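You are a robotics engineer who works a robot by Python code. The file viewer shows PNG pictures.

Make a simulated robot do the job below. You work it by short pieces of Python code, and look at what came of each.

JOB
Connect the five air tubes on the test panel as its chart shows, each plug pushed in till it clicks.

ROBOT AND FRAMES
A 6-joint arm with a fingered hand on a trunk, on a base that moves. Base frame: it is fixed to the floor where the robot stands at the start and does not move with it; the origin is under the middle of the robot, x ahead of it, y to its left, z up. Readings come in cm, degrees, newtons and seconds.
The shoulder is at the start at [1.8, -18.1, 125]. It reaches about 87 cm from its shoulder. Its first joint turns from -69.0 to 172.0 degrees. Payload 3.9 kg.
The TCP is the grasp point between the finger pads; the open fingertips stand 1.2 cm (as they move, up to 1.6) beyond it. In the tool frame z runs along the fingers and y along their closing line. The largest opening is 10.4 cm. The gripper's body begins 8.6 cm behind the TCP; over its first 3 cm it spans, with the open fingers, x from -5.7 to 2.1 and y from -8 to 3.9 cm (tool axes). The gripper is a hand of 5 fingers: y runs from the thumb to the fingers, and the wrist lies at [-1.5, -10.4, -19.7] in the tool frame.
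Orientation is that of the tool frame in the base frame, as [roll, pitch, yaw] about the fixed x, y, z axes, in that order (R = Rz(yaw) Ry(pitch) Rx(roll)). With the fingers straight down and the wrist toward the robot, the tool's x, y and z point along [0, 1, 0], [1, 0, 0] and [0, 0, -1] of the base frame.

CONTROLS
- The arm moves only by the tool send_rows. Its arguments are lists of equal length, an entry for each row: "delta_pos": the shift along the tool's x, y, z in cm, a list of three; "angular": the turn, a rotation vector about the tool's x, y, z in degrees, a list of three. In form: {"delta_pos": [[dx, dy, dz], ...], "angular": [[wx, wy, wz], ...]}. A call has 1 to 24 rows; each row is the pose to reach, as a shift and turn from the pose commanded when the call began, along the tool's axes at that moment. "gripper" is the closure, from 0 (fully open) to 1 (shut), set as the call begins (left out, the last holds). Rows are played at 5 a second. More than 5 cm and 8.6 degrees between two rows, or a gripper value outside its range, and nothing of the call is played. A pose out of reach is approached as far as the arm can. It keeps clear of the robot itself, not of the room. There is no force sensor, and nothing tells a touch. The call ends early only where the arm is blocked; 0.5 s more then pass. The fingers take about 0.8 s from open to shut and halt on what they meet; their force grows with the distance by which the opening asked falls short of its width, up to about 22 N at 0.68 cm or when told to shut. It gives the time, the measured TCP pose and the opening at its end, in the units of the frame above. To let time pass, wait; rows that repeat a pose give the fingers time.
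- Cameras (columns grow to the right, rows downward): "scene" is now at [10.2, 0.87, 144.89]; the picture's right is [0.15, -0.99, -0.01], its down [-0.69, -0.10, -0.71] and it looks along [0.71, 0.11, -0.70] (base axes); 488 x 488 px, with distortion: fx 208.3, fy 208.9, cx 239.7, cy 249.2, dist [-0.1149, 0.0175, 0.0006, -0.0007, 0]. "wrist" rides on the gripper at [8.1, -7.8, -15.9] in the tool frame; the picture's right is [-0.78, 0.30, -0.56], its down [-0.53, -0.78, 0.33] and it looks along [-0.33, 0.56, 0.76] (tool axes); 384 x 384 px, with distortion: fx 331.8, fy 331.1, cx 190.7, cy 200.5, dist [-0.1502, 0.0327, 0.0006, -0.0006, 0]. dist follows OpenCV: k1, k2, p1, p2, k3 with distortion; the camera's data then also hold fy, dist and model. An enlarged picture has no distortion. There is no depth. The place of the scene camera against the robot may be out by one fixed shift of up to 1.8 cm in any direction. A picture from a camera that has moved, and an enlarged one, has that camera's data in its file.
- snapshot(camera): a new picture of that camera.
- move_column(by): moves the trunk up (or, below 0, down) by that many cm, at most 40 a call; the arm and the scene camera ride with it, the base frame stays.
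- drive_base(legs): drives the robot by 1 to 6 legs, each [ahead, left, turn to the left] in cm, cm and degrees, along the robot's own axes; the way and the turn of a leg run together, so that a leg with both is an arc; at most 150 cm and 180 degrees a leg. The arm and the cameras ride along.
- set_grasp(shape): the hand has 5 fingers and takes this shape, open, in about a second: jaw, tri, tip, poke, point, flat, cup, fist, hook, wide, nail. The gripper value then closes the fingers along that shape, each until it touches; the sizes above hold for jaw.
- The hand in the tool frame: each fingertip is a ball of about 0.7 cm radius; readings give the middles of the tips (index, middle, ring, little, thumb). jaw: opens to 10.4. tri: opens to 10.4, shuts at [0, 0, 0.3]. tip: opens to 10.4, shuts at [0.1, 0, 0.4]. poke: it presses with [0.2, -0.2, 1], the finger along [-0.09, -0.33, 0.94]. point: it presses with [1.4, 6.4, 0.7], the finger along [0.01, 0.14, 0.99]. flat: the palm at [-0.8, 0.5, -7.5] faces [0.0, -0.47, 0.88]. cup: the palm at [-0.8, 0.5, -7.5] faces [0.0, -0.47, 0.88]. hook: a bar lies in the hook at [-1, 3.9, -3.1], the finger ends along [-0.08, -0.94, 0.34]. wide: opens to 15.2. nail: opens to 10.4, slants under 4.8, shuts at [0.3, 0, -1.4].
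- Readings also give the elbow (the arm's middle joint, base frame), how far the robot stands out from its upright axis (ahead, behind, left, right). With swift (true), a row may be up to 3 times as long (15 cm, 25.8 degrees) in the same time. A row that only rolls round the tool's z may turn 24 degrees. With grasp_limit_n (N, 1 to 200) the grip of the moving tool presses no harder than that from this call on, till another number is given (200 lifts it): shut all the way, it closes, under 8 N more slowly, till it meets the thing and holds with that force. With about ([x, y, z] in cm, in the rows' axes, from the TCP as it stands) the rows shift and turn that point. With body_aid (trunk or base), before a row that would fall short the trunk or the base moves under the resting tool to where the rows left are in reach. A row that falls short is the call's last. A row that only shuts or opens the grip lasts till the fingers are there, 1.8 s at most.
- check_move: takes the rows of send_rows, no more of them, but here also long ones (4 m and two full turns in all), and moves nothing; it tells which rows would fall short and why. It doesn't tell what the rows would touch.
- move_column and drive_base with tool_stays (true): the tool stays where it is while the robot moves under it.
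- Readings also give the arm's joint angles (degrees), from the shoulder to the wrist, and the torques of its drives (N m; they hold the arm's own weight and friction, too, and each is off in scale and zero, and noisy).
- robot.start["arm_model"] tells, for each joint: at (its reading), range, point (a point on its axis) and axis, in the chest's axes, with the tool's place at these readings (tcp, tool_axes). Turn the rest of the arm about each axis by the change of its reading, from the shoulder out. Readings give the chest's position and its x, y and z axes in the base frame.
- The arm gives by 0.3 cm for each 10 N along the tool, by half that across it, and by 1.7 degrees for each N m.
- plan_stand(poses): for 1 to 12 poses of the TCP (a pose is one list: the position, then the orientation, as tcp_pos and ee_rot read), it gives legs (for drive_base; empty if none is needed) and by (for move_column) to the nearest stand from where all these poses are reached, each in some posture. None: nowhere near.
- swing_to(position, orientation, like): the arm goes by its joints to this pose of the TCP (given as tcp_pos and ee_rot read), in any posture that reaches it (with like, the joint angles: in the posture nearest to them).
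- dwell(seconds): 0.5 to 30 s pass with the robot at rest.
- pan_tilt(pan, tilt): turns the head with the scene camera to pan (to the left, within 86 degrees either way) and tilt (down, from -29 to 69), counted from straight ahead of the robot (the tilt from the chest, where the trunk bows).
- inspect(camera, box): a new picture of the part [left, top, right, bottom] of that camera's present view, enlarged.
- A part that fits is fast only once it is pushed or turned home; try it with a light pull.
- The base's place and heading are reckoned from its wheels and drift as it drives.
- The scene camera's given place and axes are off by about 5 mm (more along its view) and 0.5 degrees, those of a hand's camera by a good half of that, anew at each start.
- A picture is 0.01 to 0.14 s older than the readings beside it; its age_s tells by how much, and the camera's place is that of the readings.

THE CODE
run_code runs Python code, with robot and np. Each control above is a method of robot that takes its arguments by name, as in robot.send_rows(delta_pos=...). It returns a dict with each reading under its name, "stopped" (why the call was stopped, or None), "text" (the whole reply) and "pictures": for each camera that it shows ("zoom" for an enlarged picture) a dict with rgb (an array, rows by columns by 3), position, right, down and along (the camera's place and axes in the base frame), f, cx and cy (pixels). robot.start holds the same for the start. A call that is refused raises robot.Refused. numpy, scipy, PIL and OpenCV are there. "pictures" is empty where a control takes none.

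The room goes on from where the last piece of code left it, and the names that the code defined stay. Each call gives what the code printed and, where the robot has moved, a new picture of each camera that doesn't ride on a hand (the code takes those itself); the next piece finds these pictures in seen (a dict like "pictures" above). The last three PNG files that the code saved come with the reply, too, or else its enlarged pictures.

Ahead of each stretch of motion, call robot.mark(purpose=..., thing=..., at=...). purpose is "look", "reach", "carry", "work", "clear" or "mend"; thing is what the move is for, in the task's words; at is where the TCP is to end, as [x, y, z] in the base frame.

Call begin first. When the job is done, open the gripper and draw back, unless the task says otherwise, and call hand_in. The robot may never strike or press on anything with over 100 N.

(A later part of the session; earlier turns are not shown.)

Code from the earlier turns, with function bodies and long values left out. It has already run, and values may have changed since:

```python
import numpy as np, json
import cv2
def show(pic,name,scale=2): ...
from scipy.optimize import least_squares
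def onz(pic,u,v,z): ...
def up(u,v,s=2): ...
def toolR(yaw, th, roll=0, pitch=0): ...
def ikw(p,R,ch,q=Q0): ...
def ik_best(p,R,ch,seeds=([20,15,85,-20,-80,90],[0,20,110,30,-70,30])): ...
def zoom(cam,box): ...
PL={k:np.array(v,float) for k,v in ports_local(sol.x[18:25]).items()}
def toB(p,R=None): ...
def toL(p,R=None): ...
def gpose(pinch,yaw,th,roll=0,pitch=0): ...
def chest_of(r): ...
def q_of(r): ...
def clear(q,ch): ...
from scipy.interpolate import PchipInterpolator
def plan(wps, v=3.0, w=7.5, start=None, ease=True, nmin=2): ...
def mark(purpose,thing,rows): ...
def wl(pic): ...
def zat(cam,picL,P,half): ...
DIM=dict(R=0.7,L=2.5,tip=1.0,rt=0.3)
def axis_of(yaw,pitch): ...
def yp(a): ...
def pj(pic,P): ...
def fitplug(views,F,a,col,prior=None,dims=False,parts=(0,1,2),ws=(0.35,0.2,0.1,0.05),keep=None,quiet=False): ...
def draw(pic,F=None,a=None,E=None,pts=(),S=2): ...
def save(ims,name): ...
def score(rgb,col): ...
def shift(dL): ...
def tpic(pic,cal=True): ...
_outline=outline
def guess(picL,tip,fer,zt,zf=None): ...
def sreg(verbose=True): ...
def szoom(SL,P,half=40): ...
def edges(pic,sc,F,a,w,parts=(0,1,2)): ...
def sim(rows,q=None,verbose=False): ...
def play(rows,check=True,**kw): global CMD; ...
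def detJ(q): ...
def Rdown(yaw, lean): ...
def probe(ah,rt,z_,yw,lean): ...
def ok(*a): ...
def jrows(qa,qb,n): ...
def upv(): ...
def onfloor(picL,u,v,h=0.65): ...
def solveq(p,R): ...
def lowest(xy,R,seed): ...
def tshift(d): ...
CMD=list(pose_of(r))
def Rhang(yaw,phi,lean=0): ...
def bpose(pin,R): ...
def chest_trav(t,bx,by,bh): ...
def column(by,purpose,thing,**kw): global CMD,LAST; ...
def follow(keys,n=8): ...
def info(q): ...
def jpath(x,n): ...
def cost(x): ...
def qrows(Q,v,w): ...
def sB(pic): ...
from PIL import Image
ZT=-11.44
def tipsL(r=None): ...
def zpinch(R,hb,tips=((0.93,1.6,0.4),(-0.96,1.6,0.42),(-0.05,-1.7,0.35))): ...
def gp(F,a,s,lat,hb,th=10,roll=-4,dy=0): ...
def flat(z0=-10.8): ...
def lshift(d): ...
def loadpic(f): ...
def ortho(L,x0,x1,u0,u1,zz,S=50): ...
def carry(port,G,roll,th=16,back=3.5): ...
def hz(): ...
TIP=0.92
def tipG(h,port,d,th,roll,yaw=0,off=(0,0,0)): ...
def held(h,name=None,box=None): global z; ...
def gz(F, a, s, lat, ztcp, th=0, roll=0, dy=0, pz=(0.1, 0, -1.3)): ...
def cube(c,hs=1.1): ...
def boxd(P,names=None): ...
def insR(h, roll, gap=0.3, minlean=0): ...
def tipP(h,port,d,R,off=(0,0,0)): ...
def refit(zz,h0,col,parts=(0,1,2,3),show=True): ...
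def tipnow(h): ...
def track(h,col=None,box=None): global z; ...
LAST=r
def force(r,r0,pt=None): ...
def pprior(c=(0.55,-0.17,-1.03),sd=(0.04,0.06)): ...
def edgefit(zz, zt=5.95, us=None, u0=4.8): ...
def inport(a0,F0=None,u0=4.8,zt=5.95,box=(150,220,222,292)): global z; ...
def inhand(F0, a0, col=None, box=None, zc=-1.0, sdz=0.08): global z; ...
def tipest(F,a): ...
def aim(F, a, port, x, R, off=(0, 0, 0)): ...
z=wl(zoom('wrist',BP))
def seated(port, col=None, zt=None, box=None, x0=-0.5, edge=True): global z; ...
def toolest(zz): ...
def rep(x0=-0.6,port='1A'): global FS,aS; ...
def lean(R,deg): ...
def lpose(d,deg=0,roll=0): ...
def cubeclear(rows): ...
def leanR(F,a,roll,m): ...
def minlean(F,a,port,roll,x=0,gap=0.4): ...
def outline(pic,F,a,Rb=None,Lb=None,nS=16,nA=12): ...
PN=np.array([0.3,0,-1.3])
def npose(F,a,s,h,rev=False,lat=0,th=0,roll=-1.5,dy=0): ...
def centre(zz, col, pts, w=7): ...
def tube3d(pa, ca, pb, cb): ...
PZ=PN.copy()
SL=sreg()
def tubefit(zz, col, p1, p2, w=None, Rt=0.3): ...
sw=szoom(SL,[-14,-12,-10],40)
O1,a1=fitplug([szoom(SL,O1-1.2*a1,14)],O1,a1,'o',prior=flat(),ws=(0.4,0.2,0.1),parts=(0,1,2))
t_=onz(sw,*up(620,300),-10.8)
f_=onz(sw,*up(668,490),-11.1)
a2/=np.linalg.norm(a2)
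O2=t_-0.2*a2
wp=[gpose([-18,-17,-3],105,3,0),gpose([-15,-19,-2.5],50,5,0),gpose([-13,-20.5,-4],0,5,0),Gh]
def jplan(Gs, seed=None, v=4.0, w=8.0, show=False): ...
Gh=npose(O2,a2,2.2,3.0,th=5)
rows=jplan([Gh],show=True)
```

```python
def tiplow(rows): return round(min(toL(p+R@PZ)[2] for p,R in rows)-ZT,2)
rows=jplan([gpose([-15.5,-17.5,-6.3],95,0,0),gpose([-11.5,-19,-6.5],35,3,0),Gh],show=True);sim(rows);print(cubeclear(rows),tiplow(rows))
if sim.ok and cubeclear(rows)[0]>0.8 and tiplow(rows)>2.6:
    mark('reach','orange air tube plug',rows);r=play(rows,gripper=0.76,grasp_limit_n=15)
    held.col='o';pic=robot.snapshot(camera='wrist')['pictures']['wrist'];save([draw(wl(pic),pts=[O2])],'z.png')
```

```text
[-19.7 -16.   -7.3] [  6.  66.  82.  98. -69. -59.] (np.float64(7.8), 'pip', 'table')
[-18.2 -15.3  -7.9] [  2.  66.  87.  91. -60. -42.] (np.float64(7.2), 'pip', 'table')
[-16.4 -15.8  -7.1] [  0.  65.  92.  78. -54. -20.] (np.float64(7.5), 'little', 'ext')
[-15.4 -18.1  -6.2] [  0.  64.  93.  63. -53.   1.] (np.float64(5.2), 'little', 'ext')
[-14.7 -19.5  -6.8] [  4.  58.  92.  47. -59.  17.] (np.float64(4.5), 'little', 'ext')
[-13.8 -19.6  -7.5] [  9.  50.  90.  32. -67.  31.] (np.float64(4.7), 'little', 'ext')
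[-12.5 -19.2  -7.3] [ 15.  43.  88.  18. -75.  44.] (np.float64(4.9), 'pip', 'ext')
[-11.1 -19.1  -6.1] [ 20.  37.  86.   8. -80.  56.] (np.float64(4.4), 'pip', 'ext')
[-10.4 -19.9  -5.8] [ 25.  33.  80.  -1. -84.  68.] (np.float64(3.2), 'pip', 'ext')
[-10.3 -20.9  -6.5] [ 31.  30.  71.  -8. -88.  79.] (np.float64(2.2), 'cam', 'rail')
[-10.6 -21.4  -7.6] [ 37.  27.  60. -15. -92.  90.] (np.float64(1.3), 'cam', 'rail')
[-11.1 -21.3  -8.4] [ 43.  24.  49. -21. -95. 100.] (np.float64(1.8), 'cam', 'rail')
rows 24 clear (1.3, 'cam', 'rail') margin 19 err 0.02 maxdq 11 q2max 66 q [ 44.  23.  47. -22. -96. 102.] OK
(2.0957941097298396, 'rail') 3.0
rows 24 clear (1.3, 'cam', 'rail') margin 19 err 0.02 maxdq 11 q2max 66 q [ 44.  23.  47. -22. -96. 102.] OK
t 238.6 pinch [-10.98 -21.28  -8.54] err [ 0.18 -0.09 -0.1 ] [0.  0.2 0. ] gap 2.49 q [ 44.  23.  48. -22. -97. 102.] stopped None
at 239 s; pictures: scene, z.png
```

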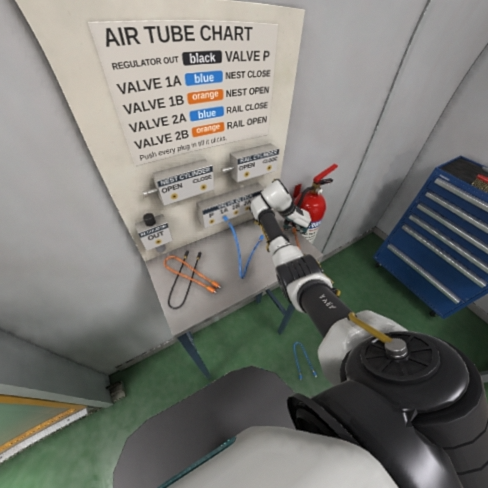

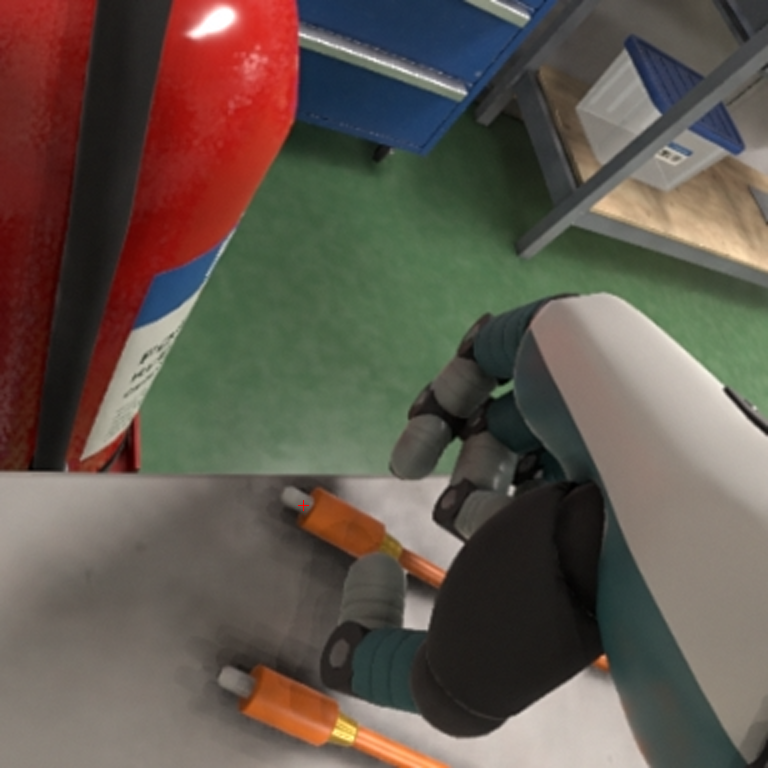

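```python
def lookplug(F,a,col,half=52,zsd=0.05,z0=-10.8):
    # plug on the table: local pose (by the picture's camera) and pose in the tool frame
    global z
    pic=robot.snapshot(camera='wrist')['pictures']['wrist'];zr=zat('wrist',wl(pic),F-1.0*a,half);z=wl(zr);best=None
    lf=np.cross([0,0,1],a)
    for d_ in ([0,0],[0.45,0],[-0.45,0],[0,0.45],[0,-0.45]):
        F_,a_=fitplug([z],F+d_[0]*a+d_[1]*lf,a,col,prior=lambda F,a:np.r_[(F[2]-z0)/zsd,np.degrees(np.arcsin(a[2]))/3],parts=(0,1,2,3),ws=(0.35,0.2,0.1,0.05),quiet=True)
        E=fitplug.E[0];O=[pj(z,o) for o in outline(z,F_,a_)];n=sum(abs((O[i][j]-m)@nn)<1.0 for i,j,m,nn in E)
        if best is None or n>best[0]: best=(n,F_,a_,E)
        if n>=42: break
    n,F_,a_,E=best;pt,Rt=toolest(z);Ft_,at_=Rt.T@(F_-pt),Rt.T@a_;x=Ft_+at_*(PN[0]-Ft_[0])/at_[0]
    print('plug',F_.round(2),np.round(yp(a_),1),'n',n,'| tool F',Ft_.round(2),at_.round(3),'at pinch',x.round(2));z['im']=draw(z,F_,a_,E);lookplug.n=n;lookplug.pose=(pt,Rt);lookplug.x=x;return F_,a_
def topick(F,a,s,th,roll=-1.5,dy=0,zin=-1.2,rev=False):
    # command for the pinch on that plug, relative to where the picture shows the hand
    pt,Rt=lookplug.pose;pc,Rc=toL(*CMD);bias=(pt+Rt@PN)-(pc+Rc@PN)
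    R=toolR(yp(a)[0]+dy+(180 if rev else 0),th,roll);return F-s*a-R@np.array([PN[0],-0.05,zin])-bias,R
O2,a2=lookplug(O2,a2,'o');zA=z['im']
G=topick(O2,a2,2.0,8);print(toL(*CMD)[0],G[0]+G[1]@PN-[0,0,ZT])
rows=plan([(G[0]+[0,0,0.9],G[1]),G],v=0.8);r=play(rows,gripper=0.78);print(r['fingertips'],tipsL()-[0,0,ZT])
O2,a2=lookplug(O2,a2,'o');save([zA,z['im']],'z.png')
```

```text
plug [ -9.43 -22.24 -10.82] [-30.    0.4] n 47 | tool F [ 2.01 -0.05  1.13] [ 0.997 -0.001  0.076] at pinch [ 0.3  -0.04  1.  ]
[-11.343 -21.132  -9.761] [-11.295 -21.204   0.804]
rows 4 clear (2.3, 'cam', 'rail') margin 20 err 0.02 maxdq 2 q2max 24 q [ 41.  23.  49. -21. -92. 106.] OK
t 239.6 pinch [-11.32 -21.17 -10.68] err [-0.04  0.03 -0.04] [ 0.1  0.3 -0.1] gap 2.26 q [ 41.  23.  49. -22. -93. 106.] stopped None
[[0.26, 1.96, -1.34], [-0.89, -0.44, -4.72], [-2.52, -0.71, -5.51], [-3.62, -0.79, -6.21], [0.18, -1.88, -1.65]] [[-12.344 -22.845   0.848]
 [-12.472 -19.897   3.978]
 [-10.518 -19.457   1.04 ]]
plug [ -9.49 -22.29 -10.68] [-30.7  -1.2] n 52 | tool F [ 2.36 -0.01 -0.82] [0.988 0.008 0.154] at pinch [ 0.3  -0.02 -1.14]
at 240 s; pictures: scene, z.png
```

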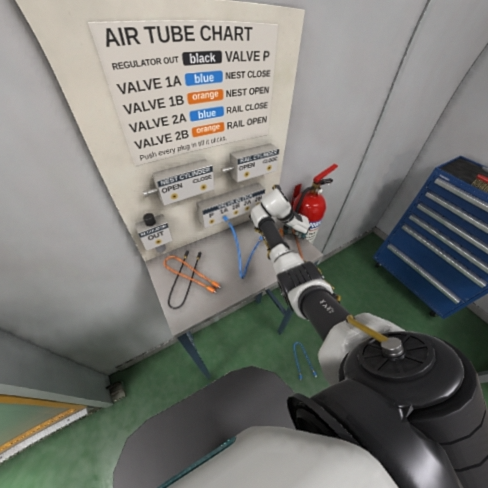

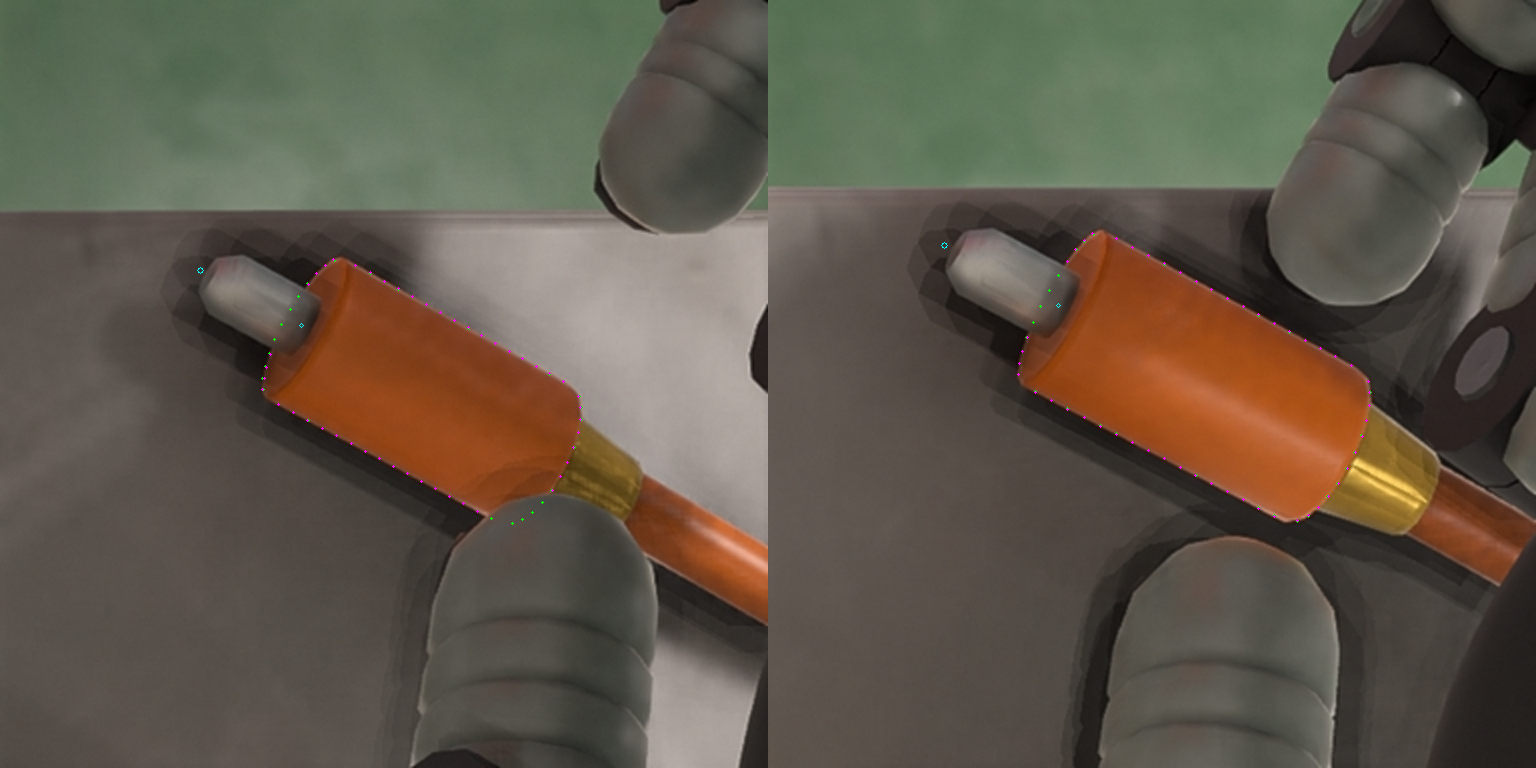

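```python
def grab(fwd=0.0,a=None,lift=2.0,f=5,thing='air tube plug'):
    d=np.zeros(3) if a is None else fwd*a*[1,1,0]
    r=play([shift(d)]*4,check=False,gripper=1.0,grasp_limit_n=f)
    rows=plan([lshift([0,0,lift])],v=0.8);mark('carry',thing,rows);r=play(rows,check=False);print([r['fingertips'][i] for i in(0,4)]);return r
r=grab(0.15,a2,thing='orange air tube plug')
BH=[132,200,228,296]
F,a=inhand(np.array([2.2,-0.1,-0.85]),np.array([0.99,0,0.13]),zc=-1.05);zA=z['im']
m,R2=minlean(F,a,'2B',-28,x=-0.1);print('lean',m)
def atport(F,a,port,x,R,off=(0,0,0)): return PL[port]+np.array([x,0,0])+np.array(off)-R@(F+TIP*a),R
wp=[gpose([-11,-16,-5],-15,10,-12),atport(F,a,'2B',-5.5,R2,[0,-0.5,-0.3]),atport(F,a,'2B',-2.0,R2)]
rows=plan(wp,v=1.6,w=5);sim(rows);print(cubeclear(rows),tiplow(rows));save([zA],'z.png')
```

```text
t 240.9 pinch [-11.14 -21.35 -10.68] err [ 0.02 -0.07 -0.04] [ 0.1  0.3 -0.1] gap 0.8 q [ 41.  23.  48. -22. -93. 106.] stopped None
t 242.2 pinch [-11.1  -21.15  -8.66] err [ 0.06  0.14 -0.02] [ 0.1  0.3 -0.1] gap 0.72 q [ 42.  23.  51. -22. -96. 104.] stopped None
[[0.28, 0.97, -1.3], [0.26, -1.32, -1.54]]
hand F [ 2.26 -0.14 -0.88] [0.995 0.015 0.099] n 41 | tip by cam [ -8.61 -22.57  -8.87] by tcp [ -8.52 -22.51  -8.78] by cmd [ -8.58 -22.64  -8.74] [-31.    1.8]
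lean 5.0
rows 13 clear (-0.4, 'cam', 'nest') margin 18 err 0.01 maxdq 6 q2max 23 q [ 33.   9.  72. -55. -83.  80.] OK
(0.980464244284853, 'nest') 3.3
at 242 s; pictures: scene, z.png
```

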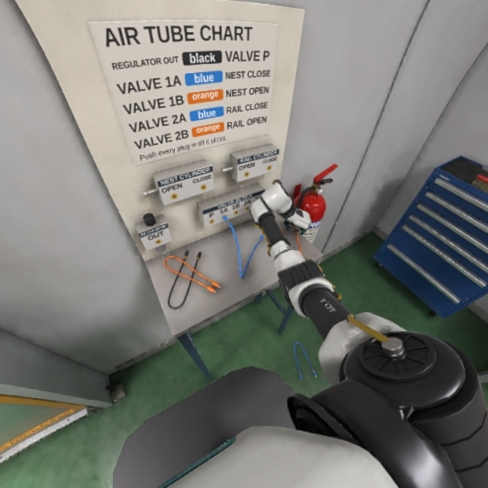

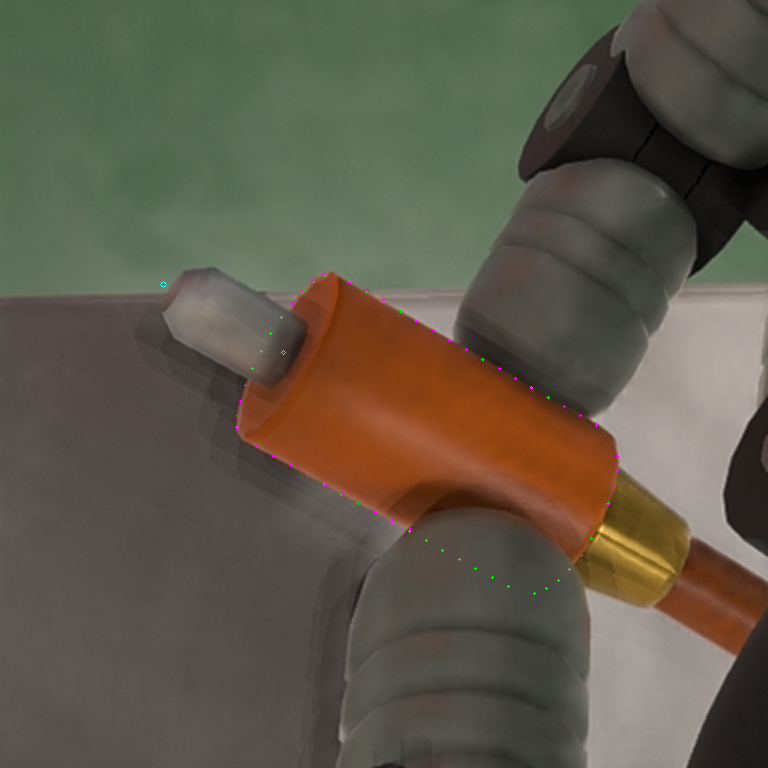

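```python
mark('carry','orange air tube plug to VALVE 2B',rows);r=play(rows,grasp_limit_n=6);print([r['fingertips'][i] for i in(0,4)]);T0q=list(r['joint torques'])
F,a=inhand(F,a,zc=-1.0);zA=z['im'];pic=robot.snapshot(camera='wrist')['pictures']['wrist']
save([zA,draw(wl(pic),pts=[PL['2B']])],'z.png')
```

```text
rows 13 clear (-0.4, 'cam', 'nest') margin 18 err 0.01 maxdq 6 q2max 23 q [ 33.   9.  72. -55. -83.  80.] OK
t 245.4 pinch [-4.91 -9.75 -0.11] err [-0.    0.1  -0.24] [0.1 0.  0.2] gap 0.76 q [ 33.   8.  73. -56. -83.  80.] stopped None
[[0.35, 0.99, -1.41], [0.26, -1.32, -1.54]]
hand F [ 2.27 -0.09 -1.02] [0.999 0.034 0.015] n 39 | tip by cam [-2.07 -9.6   0.19] by tcp [-2.03 -9.45 -0.02] by cmd [-2.02 -9.55  0.22] [5.6 7.6]
at 247 s; pictures: scene, z.png
```

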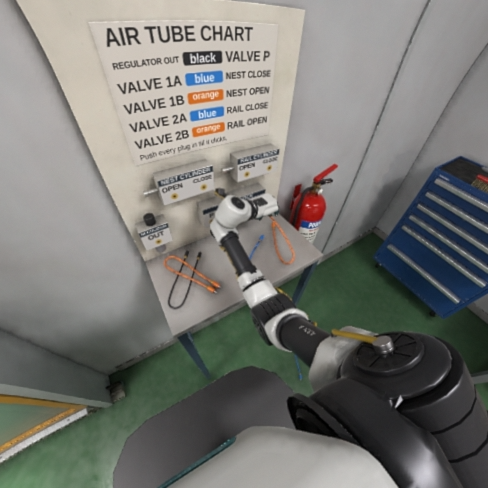

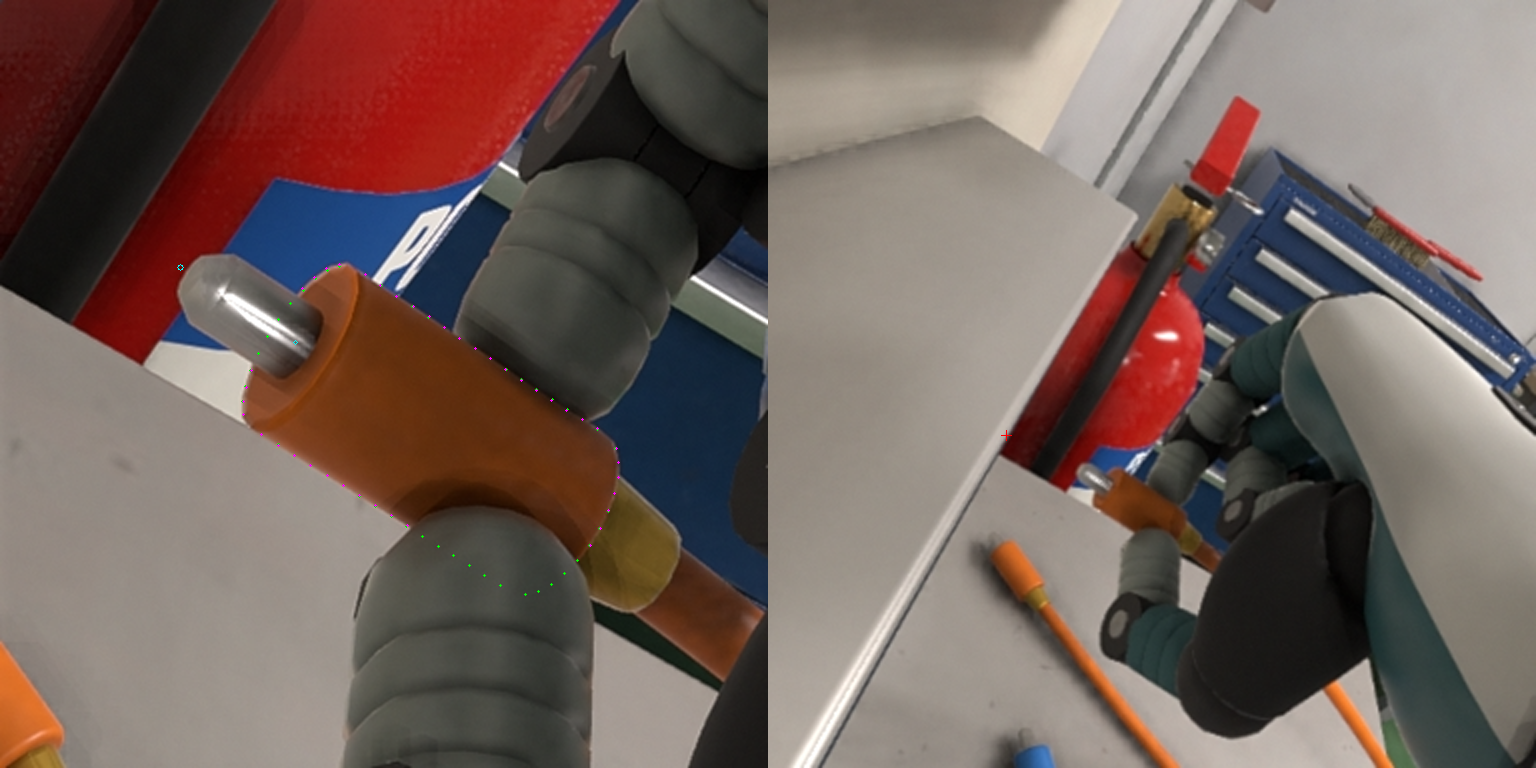

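```python
Lw=wl(pic);cs_=[np.array(x) for x in [(0,-12.3,5.95),(5,-12.3,5.95)]]
zc=wl(zat('wrist',Lw,np.array([2,-12.3,5.95]),56));zA=draw(zc,pts=cs_+[np.array([0,u,5.95]) for u in(-10,-8,-6)]+[np.array([2.5,-12.3,5.95])],S=2)
SL=sreg();zs=szoom(SL,[0,-11,3],16);save([zA,draw(zs,pts=cs_+[PL['2B'],np.array([0,-12.3,-1.8])],S=1.5)],'z.png')
for x_ in (-0.5,-0.1,0.1): print(x_,[(ro,minlean(F,a,'2B',ro,x=x_,gap=0.3)[0]) for ro in(-24,-28,-32)])
print(Lw['position'],2654*96/112/np.linalg.norm(cs_[0]-Lw['position']))
```

```text
scene reg ['NC', 'NO', 'RC', 'REG', 'RO'] [-0.1   0.13  0.16] [0.09 0.02 0.09] rms 0.54
-0.5 [(-24, np.float64(7.5)), (-28, np.float64(7.5)), (-32, np.float64(7.5))]
-0.1 [(-24, np.float64(8.5)), (-28, np.float64(8.5)), (-32, np.float64(8.5))]
0.1 [(-24, np.float64(9.5)), (-28, np.float64(9.5)), (-32, np.float64(9.5))]
[ 0.066  4.684 10.381] 129.60001578066218
at 248 s; pictures: z.png
```

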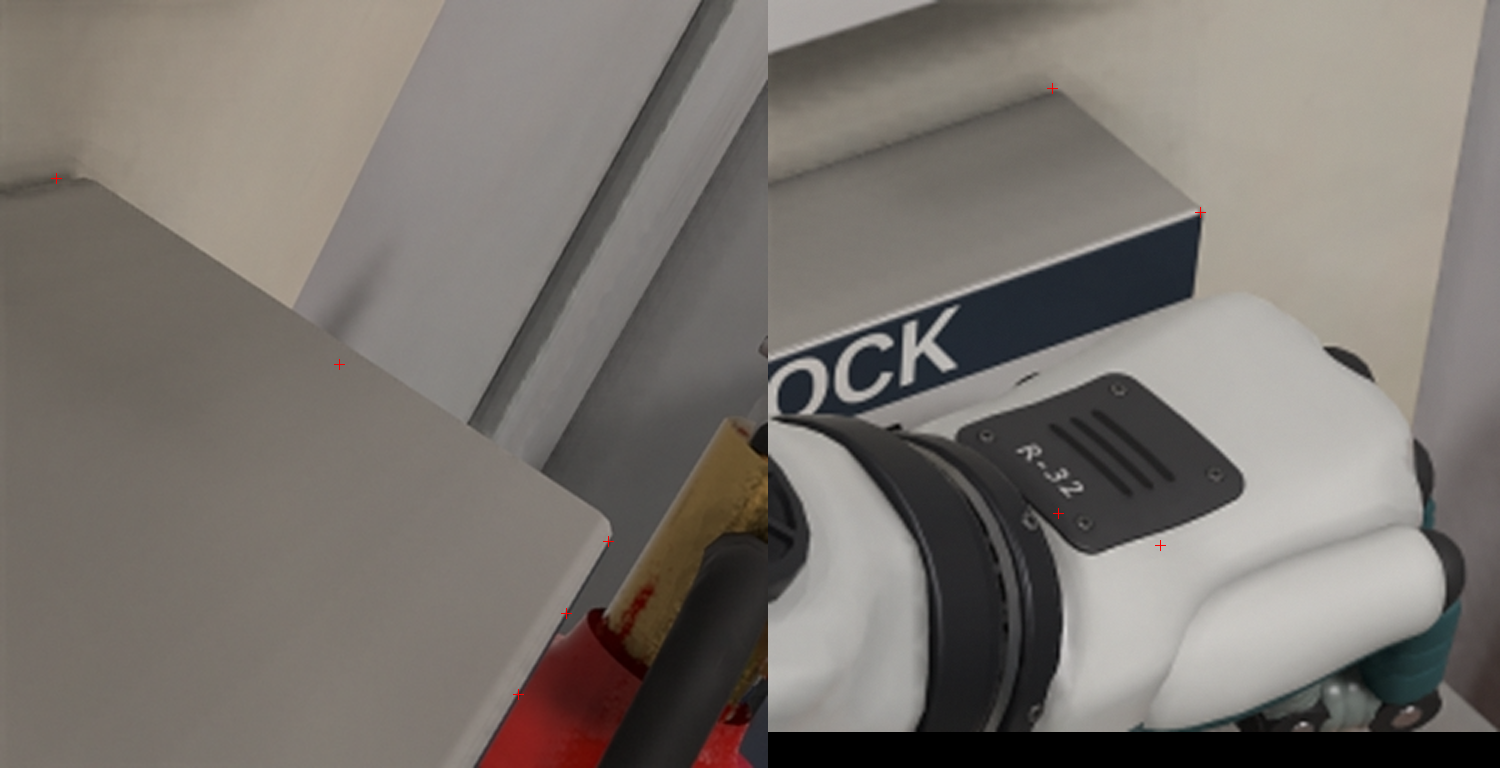

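```python
import inspect as _i
names=[n for n,v in globals().items() if callable(v) and getattr(v,'__module__',None) in ('__main__',None,globals().get('__name__')) and hasattr(v,'__code__')]
import dis
F,a=inhand(F,a)
w=robot.snapshot(camera='wrist')['pictures']['wrist']
show(w,'w.png',2)
save([z['im']],'z.png')
```

```text
hand F [ 2.28 -0.06 -1.17] [ 0.994  0.05  -0.094] n 39 | tip by cam [-2.12 -9.53  0.44] by tcp [-2.07 -9.37  0.22] by cmd [-2.06 -9.48  0.46] [ 7.8 13.6]
at 248 s; pictures: w.png, z.png
```

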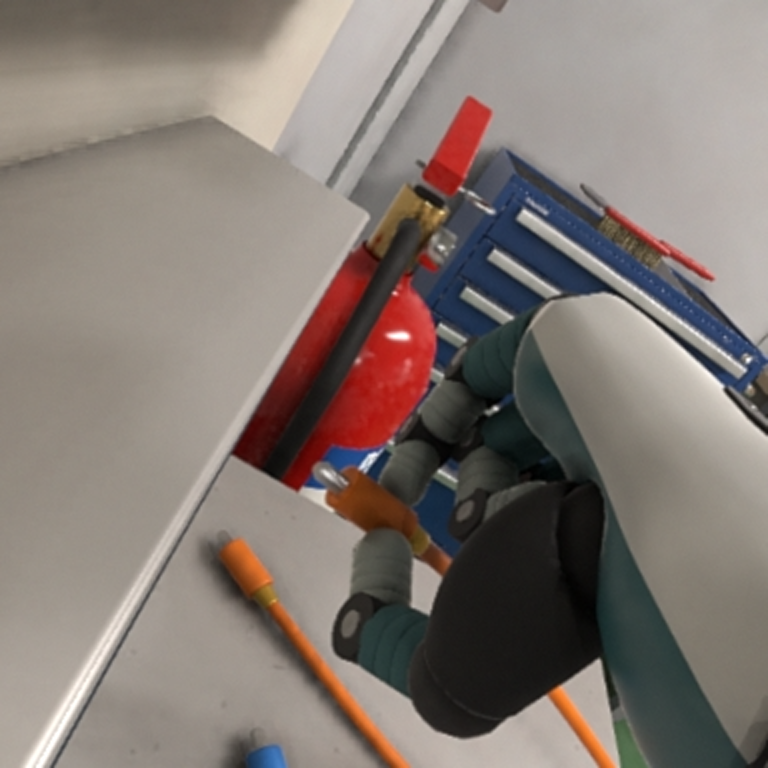

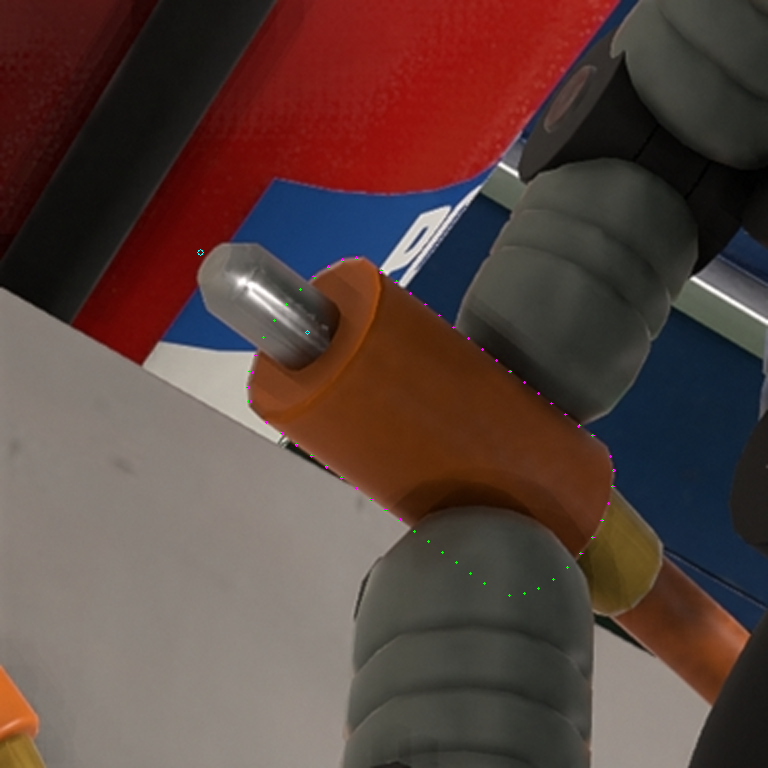

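```python
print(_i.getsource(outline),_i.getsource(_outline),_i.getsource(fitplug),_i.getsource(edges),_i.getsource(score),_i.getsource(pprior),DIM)
F1,a1=np.array([2.267,-0.092,-1.021]),np.array([0.999,0.034,0.015]);F2,a2=F.copy(),a.copy()
T_=tpic(inhand.zr)
def ring(F,a,s,r,n=40):
    e1=np.cross(a,[0,0,1]);e1/=np.linalg.norm(e1);e2=np.cross(a,e1);t=np.linspace(0,2*np.pi,n,endpoint=False)
    return F+s*a+r*(np.outer(np.cos(t),e1)+np.outer(np.sin(t),e2))
def drawr(pic,F,a,S=2):
    im=cv2.resize(pic['rgb'],None,fx=S,fy=S,interpolation=cv2.INTER_CUBIC).copy()
    for s,r,c in ((0,0.6,(0,255,0)),(0,0.26,(0,255,255)),(0.75,0.26,(0,255,255)),(-2.35,0.6,(0,255,0))):
        for u in pj(pic,ring(F,a,s,r)): cv2.circle(im,tuple(int(round(x)) for x in (u+.5)*S-.5),1,c,-1)
    return im
save([drawr(T_,F1,a1),drawr(T_,F2,a2)],'z.png')
SL=sreg();pt,Rt=inhand.pose;sz=szoom(SL,pt+Rt@F1,20);save([draw(sz,pt+Rt@F1,Rt@a1)],'s.png');print(SL['position'])
```

```text
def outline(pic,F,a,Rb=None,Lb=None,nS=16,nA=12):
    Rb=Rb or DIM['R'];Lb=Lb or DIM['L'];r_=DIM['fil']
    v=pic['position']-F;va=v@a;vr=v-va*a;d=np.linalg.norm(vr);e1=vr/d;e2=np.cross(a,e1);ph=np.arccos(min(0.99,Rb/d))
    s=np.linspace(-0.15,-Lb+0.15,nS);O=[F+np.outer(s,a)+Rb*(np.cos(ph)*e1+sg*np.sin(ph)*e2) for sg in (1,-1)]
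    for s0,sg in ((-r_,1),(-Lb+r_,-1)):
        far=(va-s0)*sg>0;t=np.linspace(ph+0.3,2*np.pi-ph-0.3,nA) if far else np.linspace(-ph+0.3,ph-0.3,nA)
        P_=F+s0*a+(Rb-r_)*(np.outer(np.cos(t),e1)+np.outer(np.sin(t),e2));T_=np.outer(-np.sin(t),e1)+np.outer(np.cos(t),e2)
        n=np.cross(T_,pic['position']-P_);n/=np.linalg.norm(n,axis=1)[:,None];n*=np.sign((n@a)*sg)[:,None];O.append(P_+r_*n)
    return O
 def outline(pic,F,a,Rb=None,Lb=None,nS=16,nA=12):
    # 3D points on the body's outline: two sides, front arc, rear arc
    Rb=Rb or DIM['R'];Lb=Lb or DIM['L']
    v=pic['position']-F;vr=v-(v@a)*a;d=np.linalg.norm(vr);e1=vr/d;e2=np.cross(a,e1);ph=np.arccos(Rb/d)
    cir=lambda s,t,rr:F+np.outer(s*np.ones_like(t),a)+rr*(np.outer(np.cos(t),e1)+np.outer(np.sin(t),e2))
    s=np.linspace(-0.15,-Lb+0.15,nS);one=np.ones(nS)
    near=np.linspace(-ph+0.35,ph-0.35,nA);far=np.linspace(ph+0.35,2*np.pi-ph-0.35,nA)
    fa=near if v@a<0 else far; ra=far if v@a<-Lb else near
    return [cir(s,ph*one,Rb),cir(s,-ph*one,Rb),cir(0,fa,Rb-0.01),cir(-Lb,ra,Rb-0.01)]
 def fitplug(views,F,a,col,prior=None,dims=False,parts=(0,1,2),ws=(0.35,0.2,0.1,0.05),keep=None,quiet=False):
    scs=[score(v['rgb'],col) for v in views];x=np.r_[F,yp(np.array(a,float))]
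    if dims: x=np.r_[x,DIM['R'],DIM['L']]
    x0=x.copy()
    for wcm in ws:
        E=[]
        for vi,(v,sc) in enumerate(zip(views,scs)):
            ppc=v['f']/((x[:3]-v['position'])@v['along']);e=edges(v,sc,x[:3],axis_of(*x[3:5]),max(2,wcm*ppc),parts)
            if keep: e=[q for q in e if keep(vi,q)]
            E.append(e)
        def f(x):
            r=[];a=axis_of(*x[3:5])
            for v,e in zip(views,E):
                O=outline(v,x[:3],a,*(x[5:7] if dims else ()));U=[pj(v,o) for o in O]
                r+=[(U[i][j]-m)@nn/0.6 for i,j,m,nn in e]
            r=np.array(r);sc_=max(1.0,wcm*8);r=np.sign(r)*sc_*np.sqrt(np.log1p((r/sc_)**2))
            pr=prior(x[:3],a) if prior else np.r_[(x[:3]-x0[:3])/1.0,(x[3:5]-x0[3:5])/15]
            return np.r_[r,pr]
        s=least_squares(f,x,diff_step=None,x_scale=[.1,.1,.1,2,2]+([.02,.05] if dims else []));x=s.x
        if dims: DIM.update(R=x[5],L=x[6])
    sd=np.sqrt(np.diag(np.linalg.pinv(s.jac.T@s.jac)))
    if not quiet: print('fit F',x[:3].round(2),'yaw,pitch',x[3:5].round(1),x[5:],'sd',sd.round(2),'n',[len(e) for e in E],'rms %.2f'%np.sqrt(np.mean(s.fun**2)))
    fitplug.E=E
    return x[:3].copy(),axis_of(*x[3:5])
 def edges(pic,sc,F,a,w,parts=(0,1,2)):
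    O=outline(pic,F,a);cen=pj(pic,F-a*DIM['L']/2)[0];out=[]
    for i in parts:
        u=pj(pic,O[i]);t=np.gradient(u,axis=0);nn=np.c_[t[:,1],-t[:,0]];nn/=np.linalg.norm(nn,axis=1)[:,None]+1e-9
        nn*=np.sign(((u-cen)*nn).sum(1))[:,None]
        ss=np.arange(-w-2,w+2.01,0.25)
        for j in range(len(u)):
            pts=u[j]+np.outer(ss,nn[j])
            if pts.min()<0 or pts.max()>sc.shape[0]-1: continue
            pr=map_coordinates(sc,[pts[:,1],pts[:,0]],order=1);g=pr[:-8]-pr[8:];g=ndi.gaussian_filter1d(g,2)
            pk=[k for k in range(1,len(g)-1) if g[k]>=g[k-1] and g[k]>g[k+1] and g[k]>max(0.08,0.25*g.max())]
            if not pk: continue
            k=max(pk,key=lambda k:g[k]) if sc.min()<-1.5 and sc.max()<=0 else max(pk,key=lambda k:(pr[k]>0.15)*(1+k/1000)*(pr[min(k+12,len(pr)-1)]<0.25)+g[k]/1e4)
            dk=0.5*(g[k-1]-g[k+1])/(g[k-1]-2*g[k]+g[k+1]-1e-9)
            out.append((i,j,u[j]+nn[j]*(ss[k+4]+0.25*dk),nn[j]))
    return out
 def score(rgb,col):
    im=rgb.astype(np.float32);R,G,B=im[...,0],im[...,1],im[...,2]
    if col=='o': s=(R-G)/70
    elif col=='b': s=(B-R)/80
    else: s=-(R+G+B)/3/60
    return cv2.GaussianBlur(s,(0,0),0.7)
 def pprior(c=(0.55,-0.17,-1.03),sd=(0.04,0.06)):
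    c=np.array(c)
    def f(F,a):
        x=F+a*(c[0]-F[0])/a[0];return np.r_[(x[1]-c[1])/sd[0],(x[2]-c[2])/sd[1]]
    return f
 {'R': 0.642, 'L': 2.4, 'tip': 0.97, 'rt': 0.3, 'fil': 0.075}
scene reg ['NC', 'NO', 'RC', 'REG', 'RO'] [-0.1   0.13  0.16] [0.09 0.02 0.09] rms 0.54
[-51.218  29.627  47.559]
at 248 s; pictures: z.png, s.png
```

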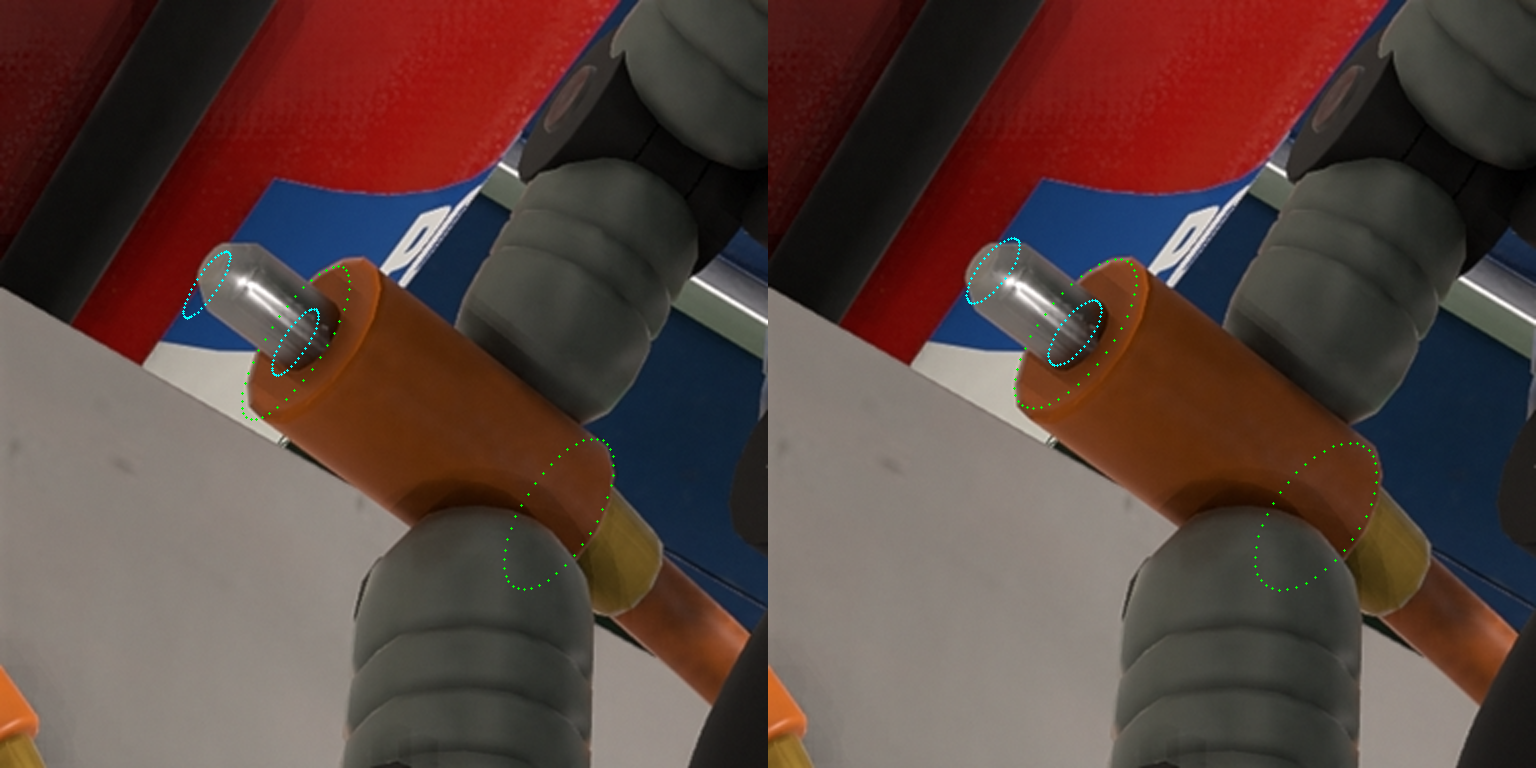

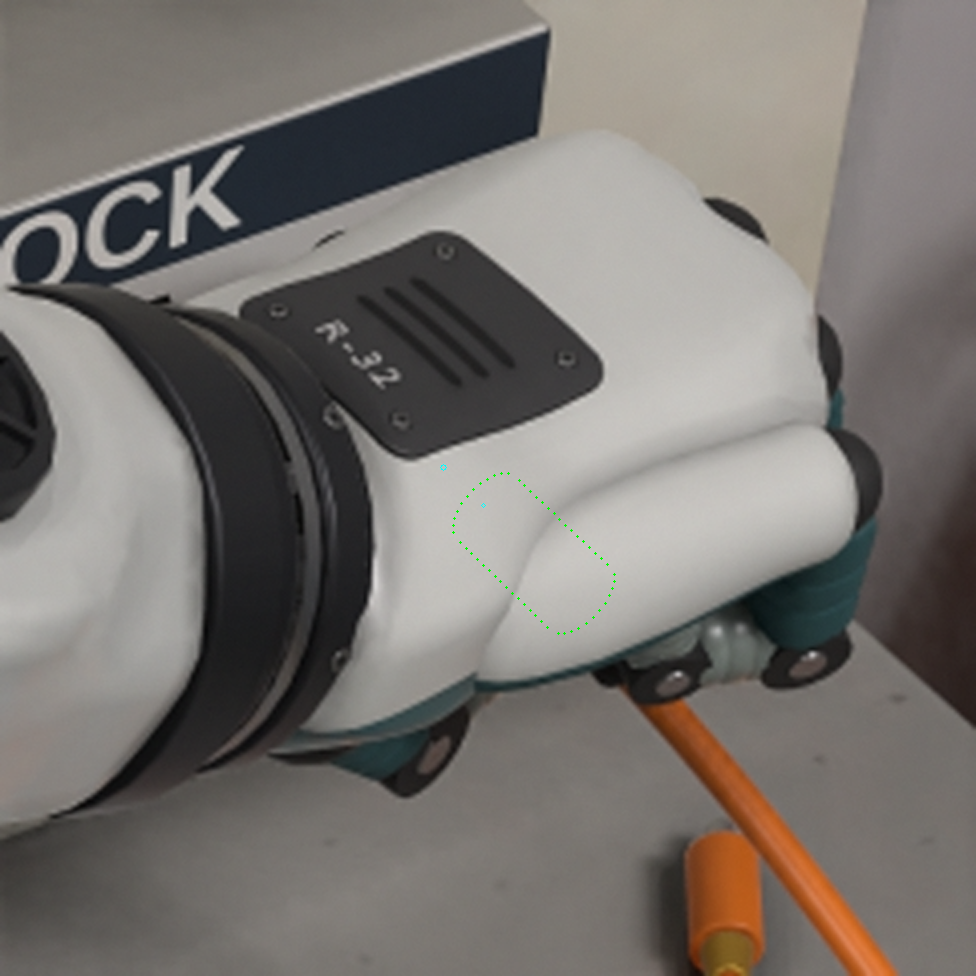

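```python
zr=zoom('wrist',[150,222,190,262]);T6=tpic(zr);im=cv2.resize(zr['rgb'],None,fx=2.6,fy=2.6,interpolation=cv2.INTER_CUBIC);print(zr['rgb'].shape,zr['f'],zr.get('age_s'));Image.fromarray(im).save('z.png')
print(LAST['fingertips'],LAST['finger_gap'])
```

```text
(384, 384, 3) 3144.8 0.017
[[0.35, 0.99, -1.41], [-0.87, -0.31, -5.79], [-2.55, -0.38, -6.48], [-3.76, -0.45, -7.03], [0.26, -1.32, -1.54]] 0.76
at 248 s; pictures: z.png
```

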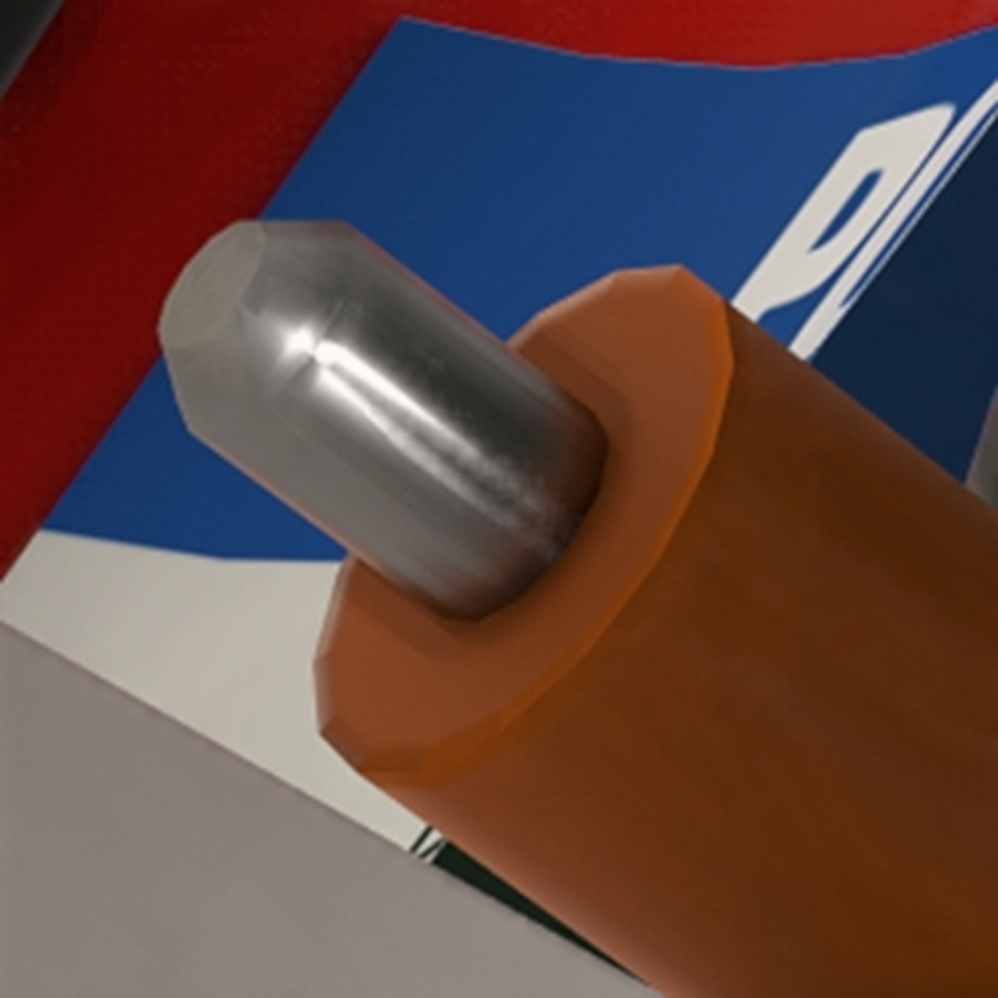

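```python
PIN=dict(r=0.3,L=0.9,ch=0.2,re=0.17)
def frame(pic,F,a):
    v=pic['position']-F;va=v@a;vr=v-va*a;d=np.linalg.norm(vr);e1=vr/d;return va,d,e1,np.cross(a,e1)
def circ(pic,F,a,s,r,t):
    va,d,e1,e2=frame(pic,F,a);return F+s*a+r*(np.outer(np.cos(t),e1)+np.outer(np.sin(t),e2))
def dcurve(U,m):
    A=U[:-1];B=U[1:];d=B-A;t=np.clip(((m-A)*d).sum(1)/((d*d).sum(1)+1e-9),0,1);Q=A+t[:,None]*d;k=np.argmin(((Q-m)**2).sum(1));n=np.array([d[k,1],-d[k,0]]);return (m-Q[k])@n/np.linalg.norm(n)
S_=2.6;cv=lambda L:[(np.array(p)+.5)/S_-.5 for p in L]
M=dict(up=cv([(365,240),(450,303),(590,408)]),lo=cv([(200,436),(330,535),(440,614)]),base=cv([(600,420),(607,445),(595,495),(560,552),(520,595),(475,618)]),
 end=cv([(245,222),(262,232),(255,275),(215,330),(175,346),(160,325),(178,278),(210,240)]),far=cv([(510,345),(545,312),(610,275),(680,266),(345,560),(315,660),(322,730)]),
 near=cv([(724,360),(705,445),(650,555),(590,635),(500,715),(420,757)]),corner=cv([(352,228),(188,425)]))
E4=fitplug([T_],F2,a2,'o',prior=pprior((0.46,-0.145,-1.0),(0.06,0.08)),parts=(0,1,3),ws=(0.06,0.04),quiet=True) and fitplug.E[0]
ft=np.array(LAST['fingertips']);c=np.array([(ft[0,0]+ft[4,0])/2+0.16,(ft[0,1]+ft[4,1])/2+0.02,-1.0])
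def fm(x):
    F_=x[:3];a_=axis_of(*x[3:5]);rp,Lp,re,ch=x[5:9];t=np.linspace(0,2*np.pi,73);r=[]
    O=[pj(T_,o) for o in outline(T_,F_,a_)];r+=[(O[i][j]-m)@nn/0.6 for i,j,m,nn in E4]
    ph=np.pi/2-0.015
    s1=pj(T6,np.r_[circ(T6,F_,a_,0,rp,[ph]),circ(T6,F_,a_,Lp-ch,rp,[ph])]);s2=pj(T6,np.r_[circ(T6,F_,a_,0,rp,[-ph]),circ(T6,F_,a_,Lp-ch,rp,[-ph])])
    if abs(dcurve(s1,M['up'][0]))>abs(dcurve(s2,M['up'][0])): s1,s2=s2,s1
    r+=[dcurve(s1,m) for m in M['up']]+[dcurve(s2,m) for m in M['lo']]+list((s1[1]-M['corner'][0])/2)+list((s2[1]-M['corner'][1])/2)
    r+=[dcurve(pj(T6,circ(T6,F_,a_,0,rp,t)),m) for m in M['base']]+[dcurve(pj(T6,circ(T6,F_,a_,Lp,re,t)),m) for m in M['end']]
    r+=[dcurve(pj(T6,circ(T6,F_,a_,0,DIM['R']-0.06,t)),m)/2 for m in M['near']]+[dcurve(pj(T6,outline(T6,F_,a_,nA=40)[2]),m) for m in M['far']]
    return np.r_[r,pprior(c,(0.06,0.1))(F_,a_)]
s=least_squares(fm,np.r_[F2,yp(a2),0.3,0.9,0.17,0.2],loss='soft_l1',x_scale=[.1,.1,.1,2,2,.02,.05,.02,.05]);x=s.x
print(x.round(3),axis_of(*x[3:5]).round(3),np.sqrt(np.diag(np.linalg.inv(s.jac.T@s.jac))).round(3),s.fun.round(1))
F3,a3=x[:3].copy(),axis_of(*x[3:5]);pt,Rt=inhand.pose;print(pt+Rt@(F3+x[6]*a3),yp(Rt@a3),F3+a3*(c[0]-F3[0])/a3[0],c)
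```

```text
[ 2.288 -0.139 -1.308  0.731 -9.004  0.269  0.903  0.155  0.165] [ 0.988  0.013 -0.157] [0.014 0.016 0.031 0.168 0.267 0.002 0.005 0.003 0.013] [ 3.   1.1  0.3  0.2  0.2  1.1  0.3  0.2  0.8  0.9  0.6  0.4  0.2  0.6  1.  -0.5  1.   0.6  0.   0.3  0.3  0.2  0.7  0.8  0.4  1.  -0.1 -0.2  0.6 -0.2 -0.8
 -1.4 -1.2  0.7 -0.1 -0.9 -0.1  0.5 -0.4 -0.8 -0.7  0.7  1.  -0.3 -0.5  0.   0.6  0.   0.5  0.1  0.3  0.1 -0.7  0.  -0.3  0.  -0.1 -2.3 -1.  -0.4 -0.4 -0.6
 -1.9  1.7 -0.6 -2.7 -3.3  0.  -1.7 -1.9 -0.3 -0.2]
[-2.168 -9.343  0.552] [11.508 15.709] [ 0.465 -0.162 -1.019] [ 0.465 -0.145 -1.   ]
at 248 s; pictures: none, as the robot has not moved
```

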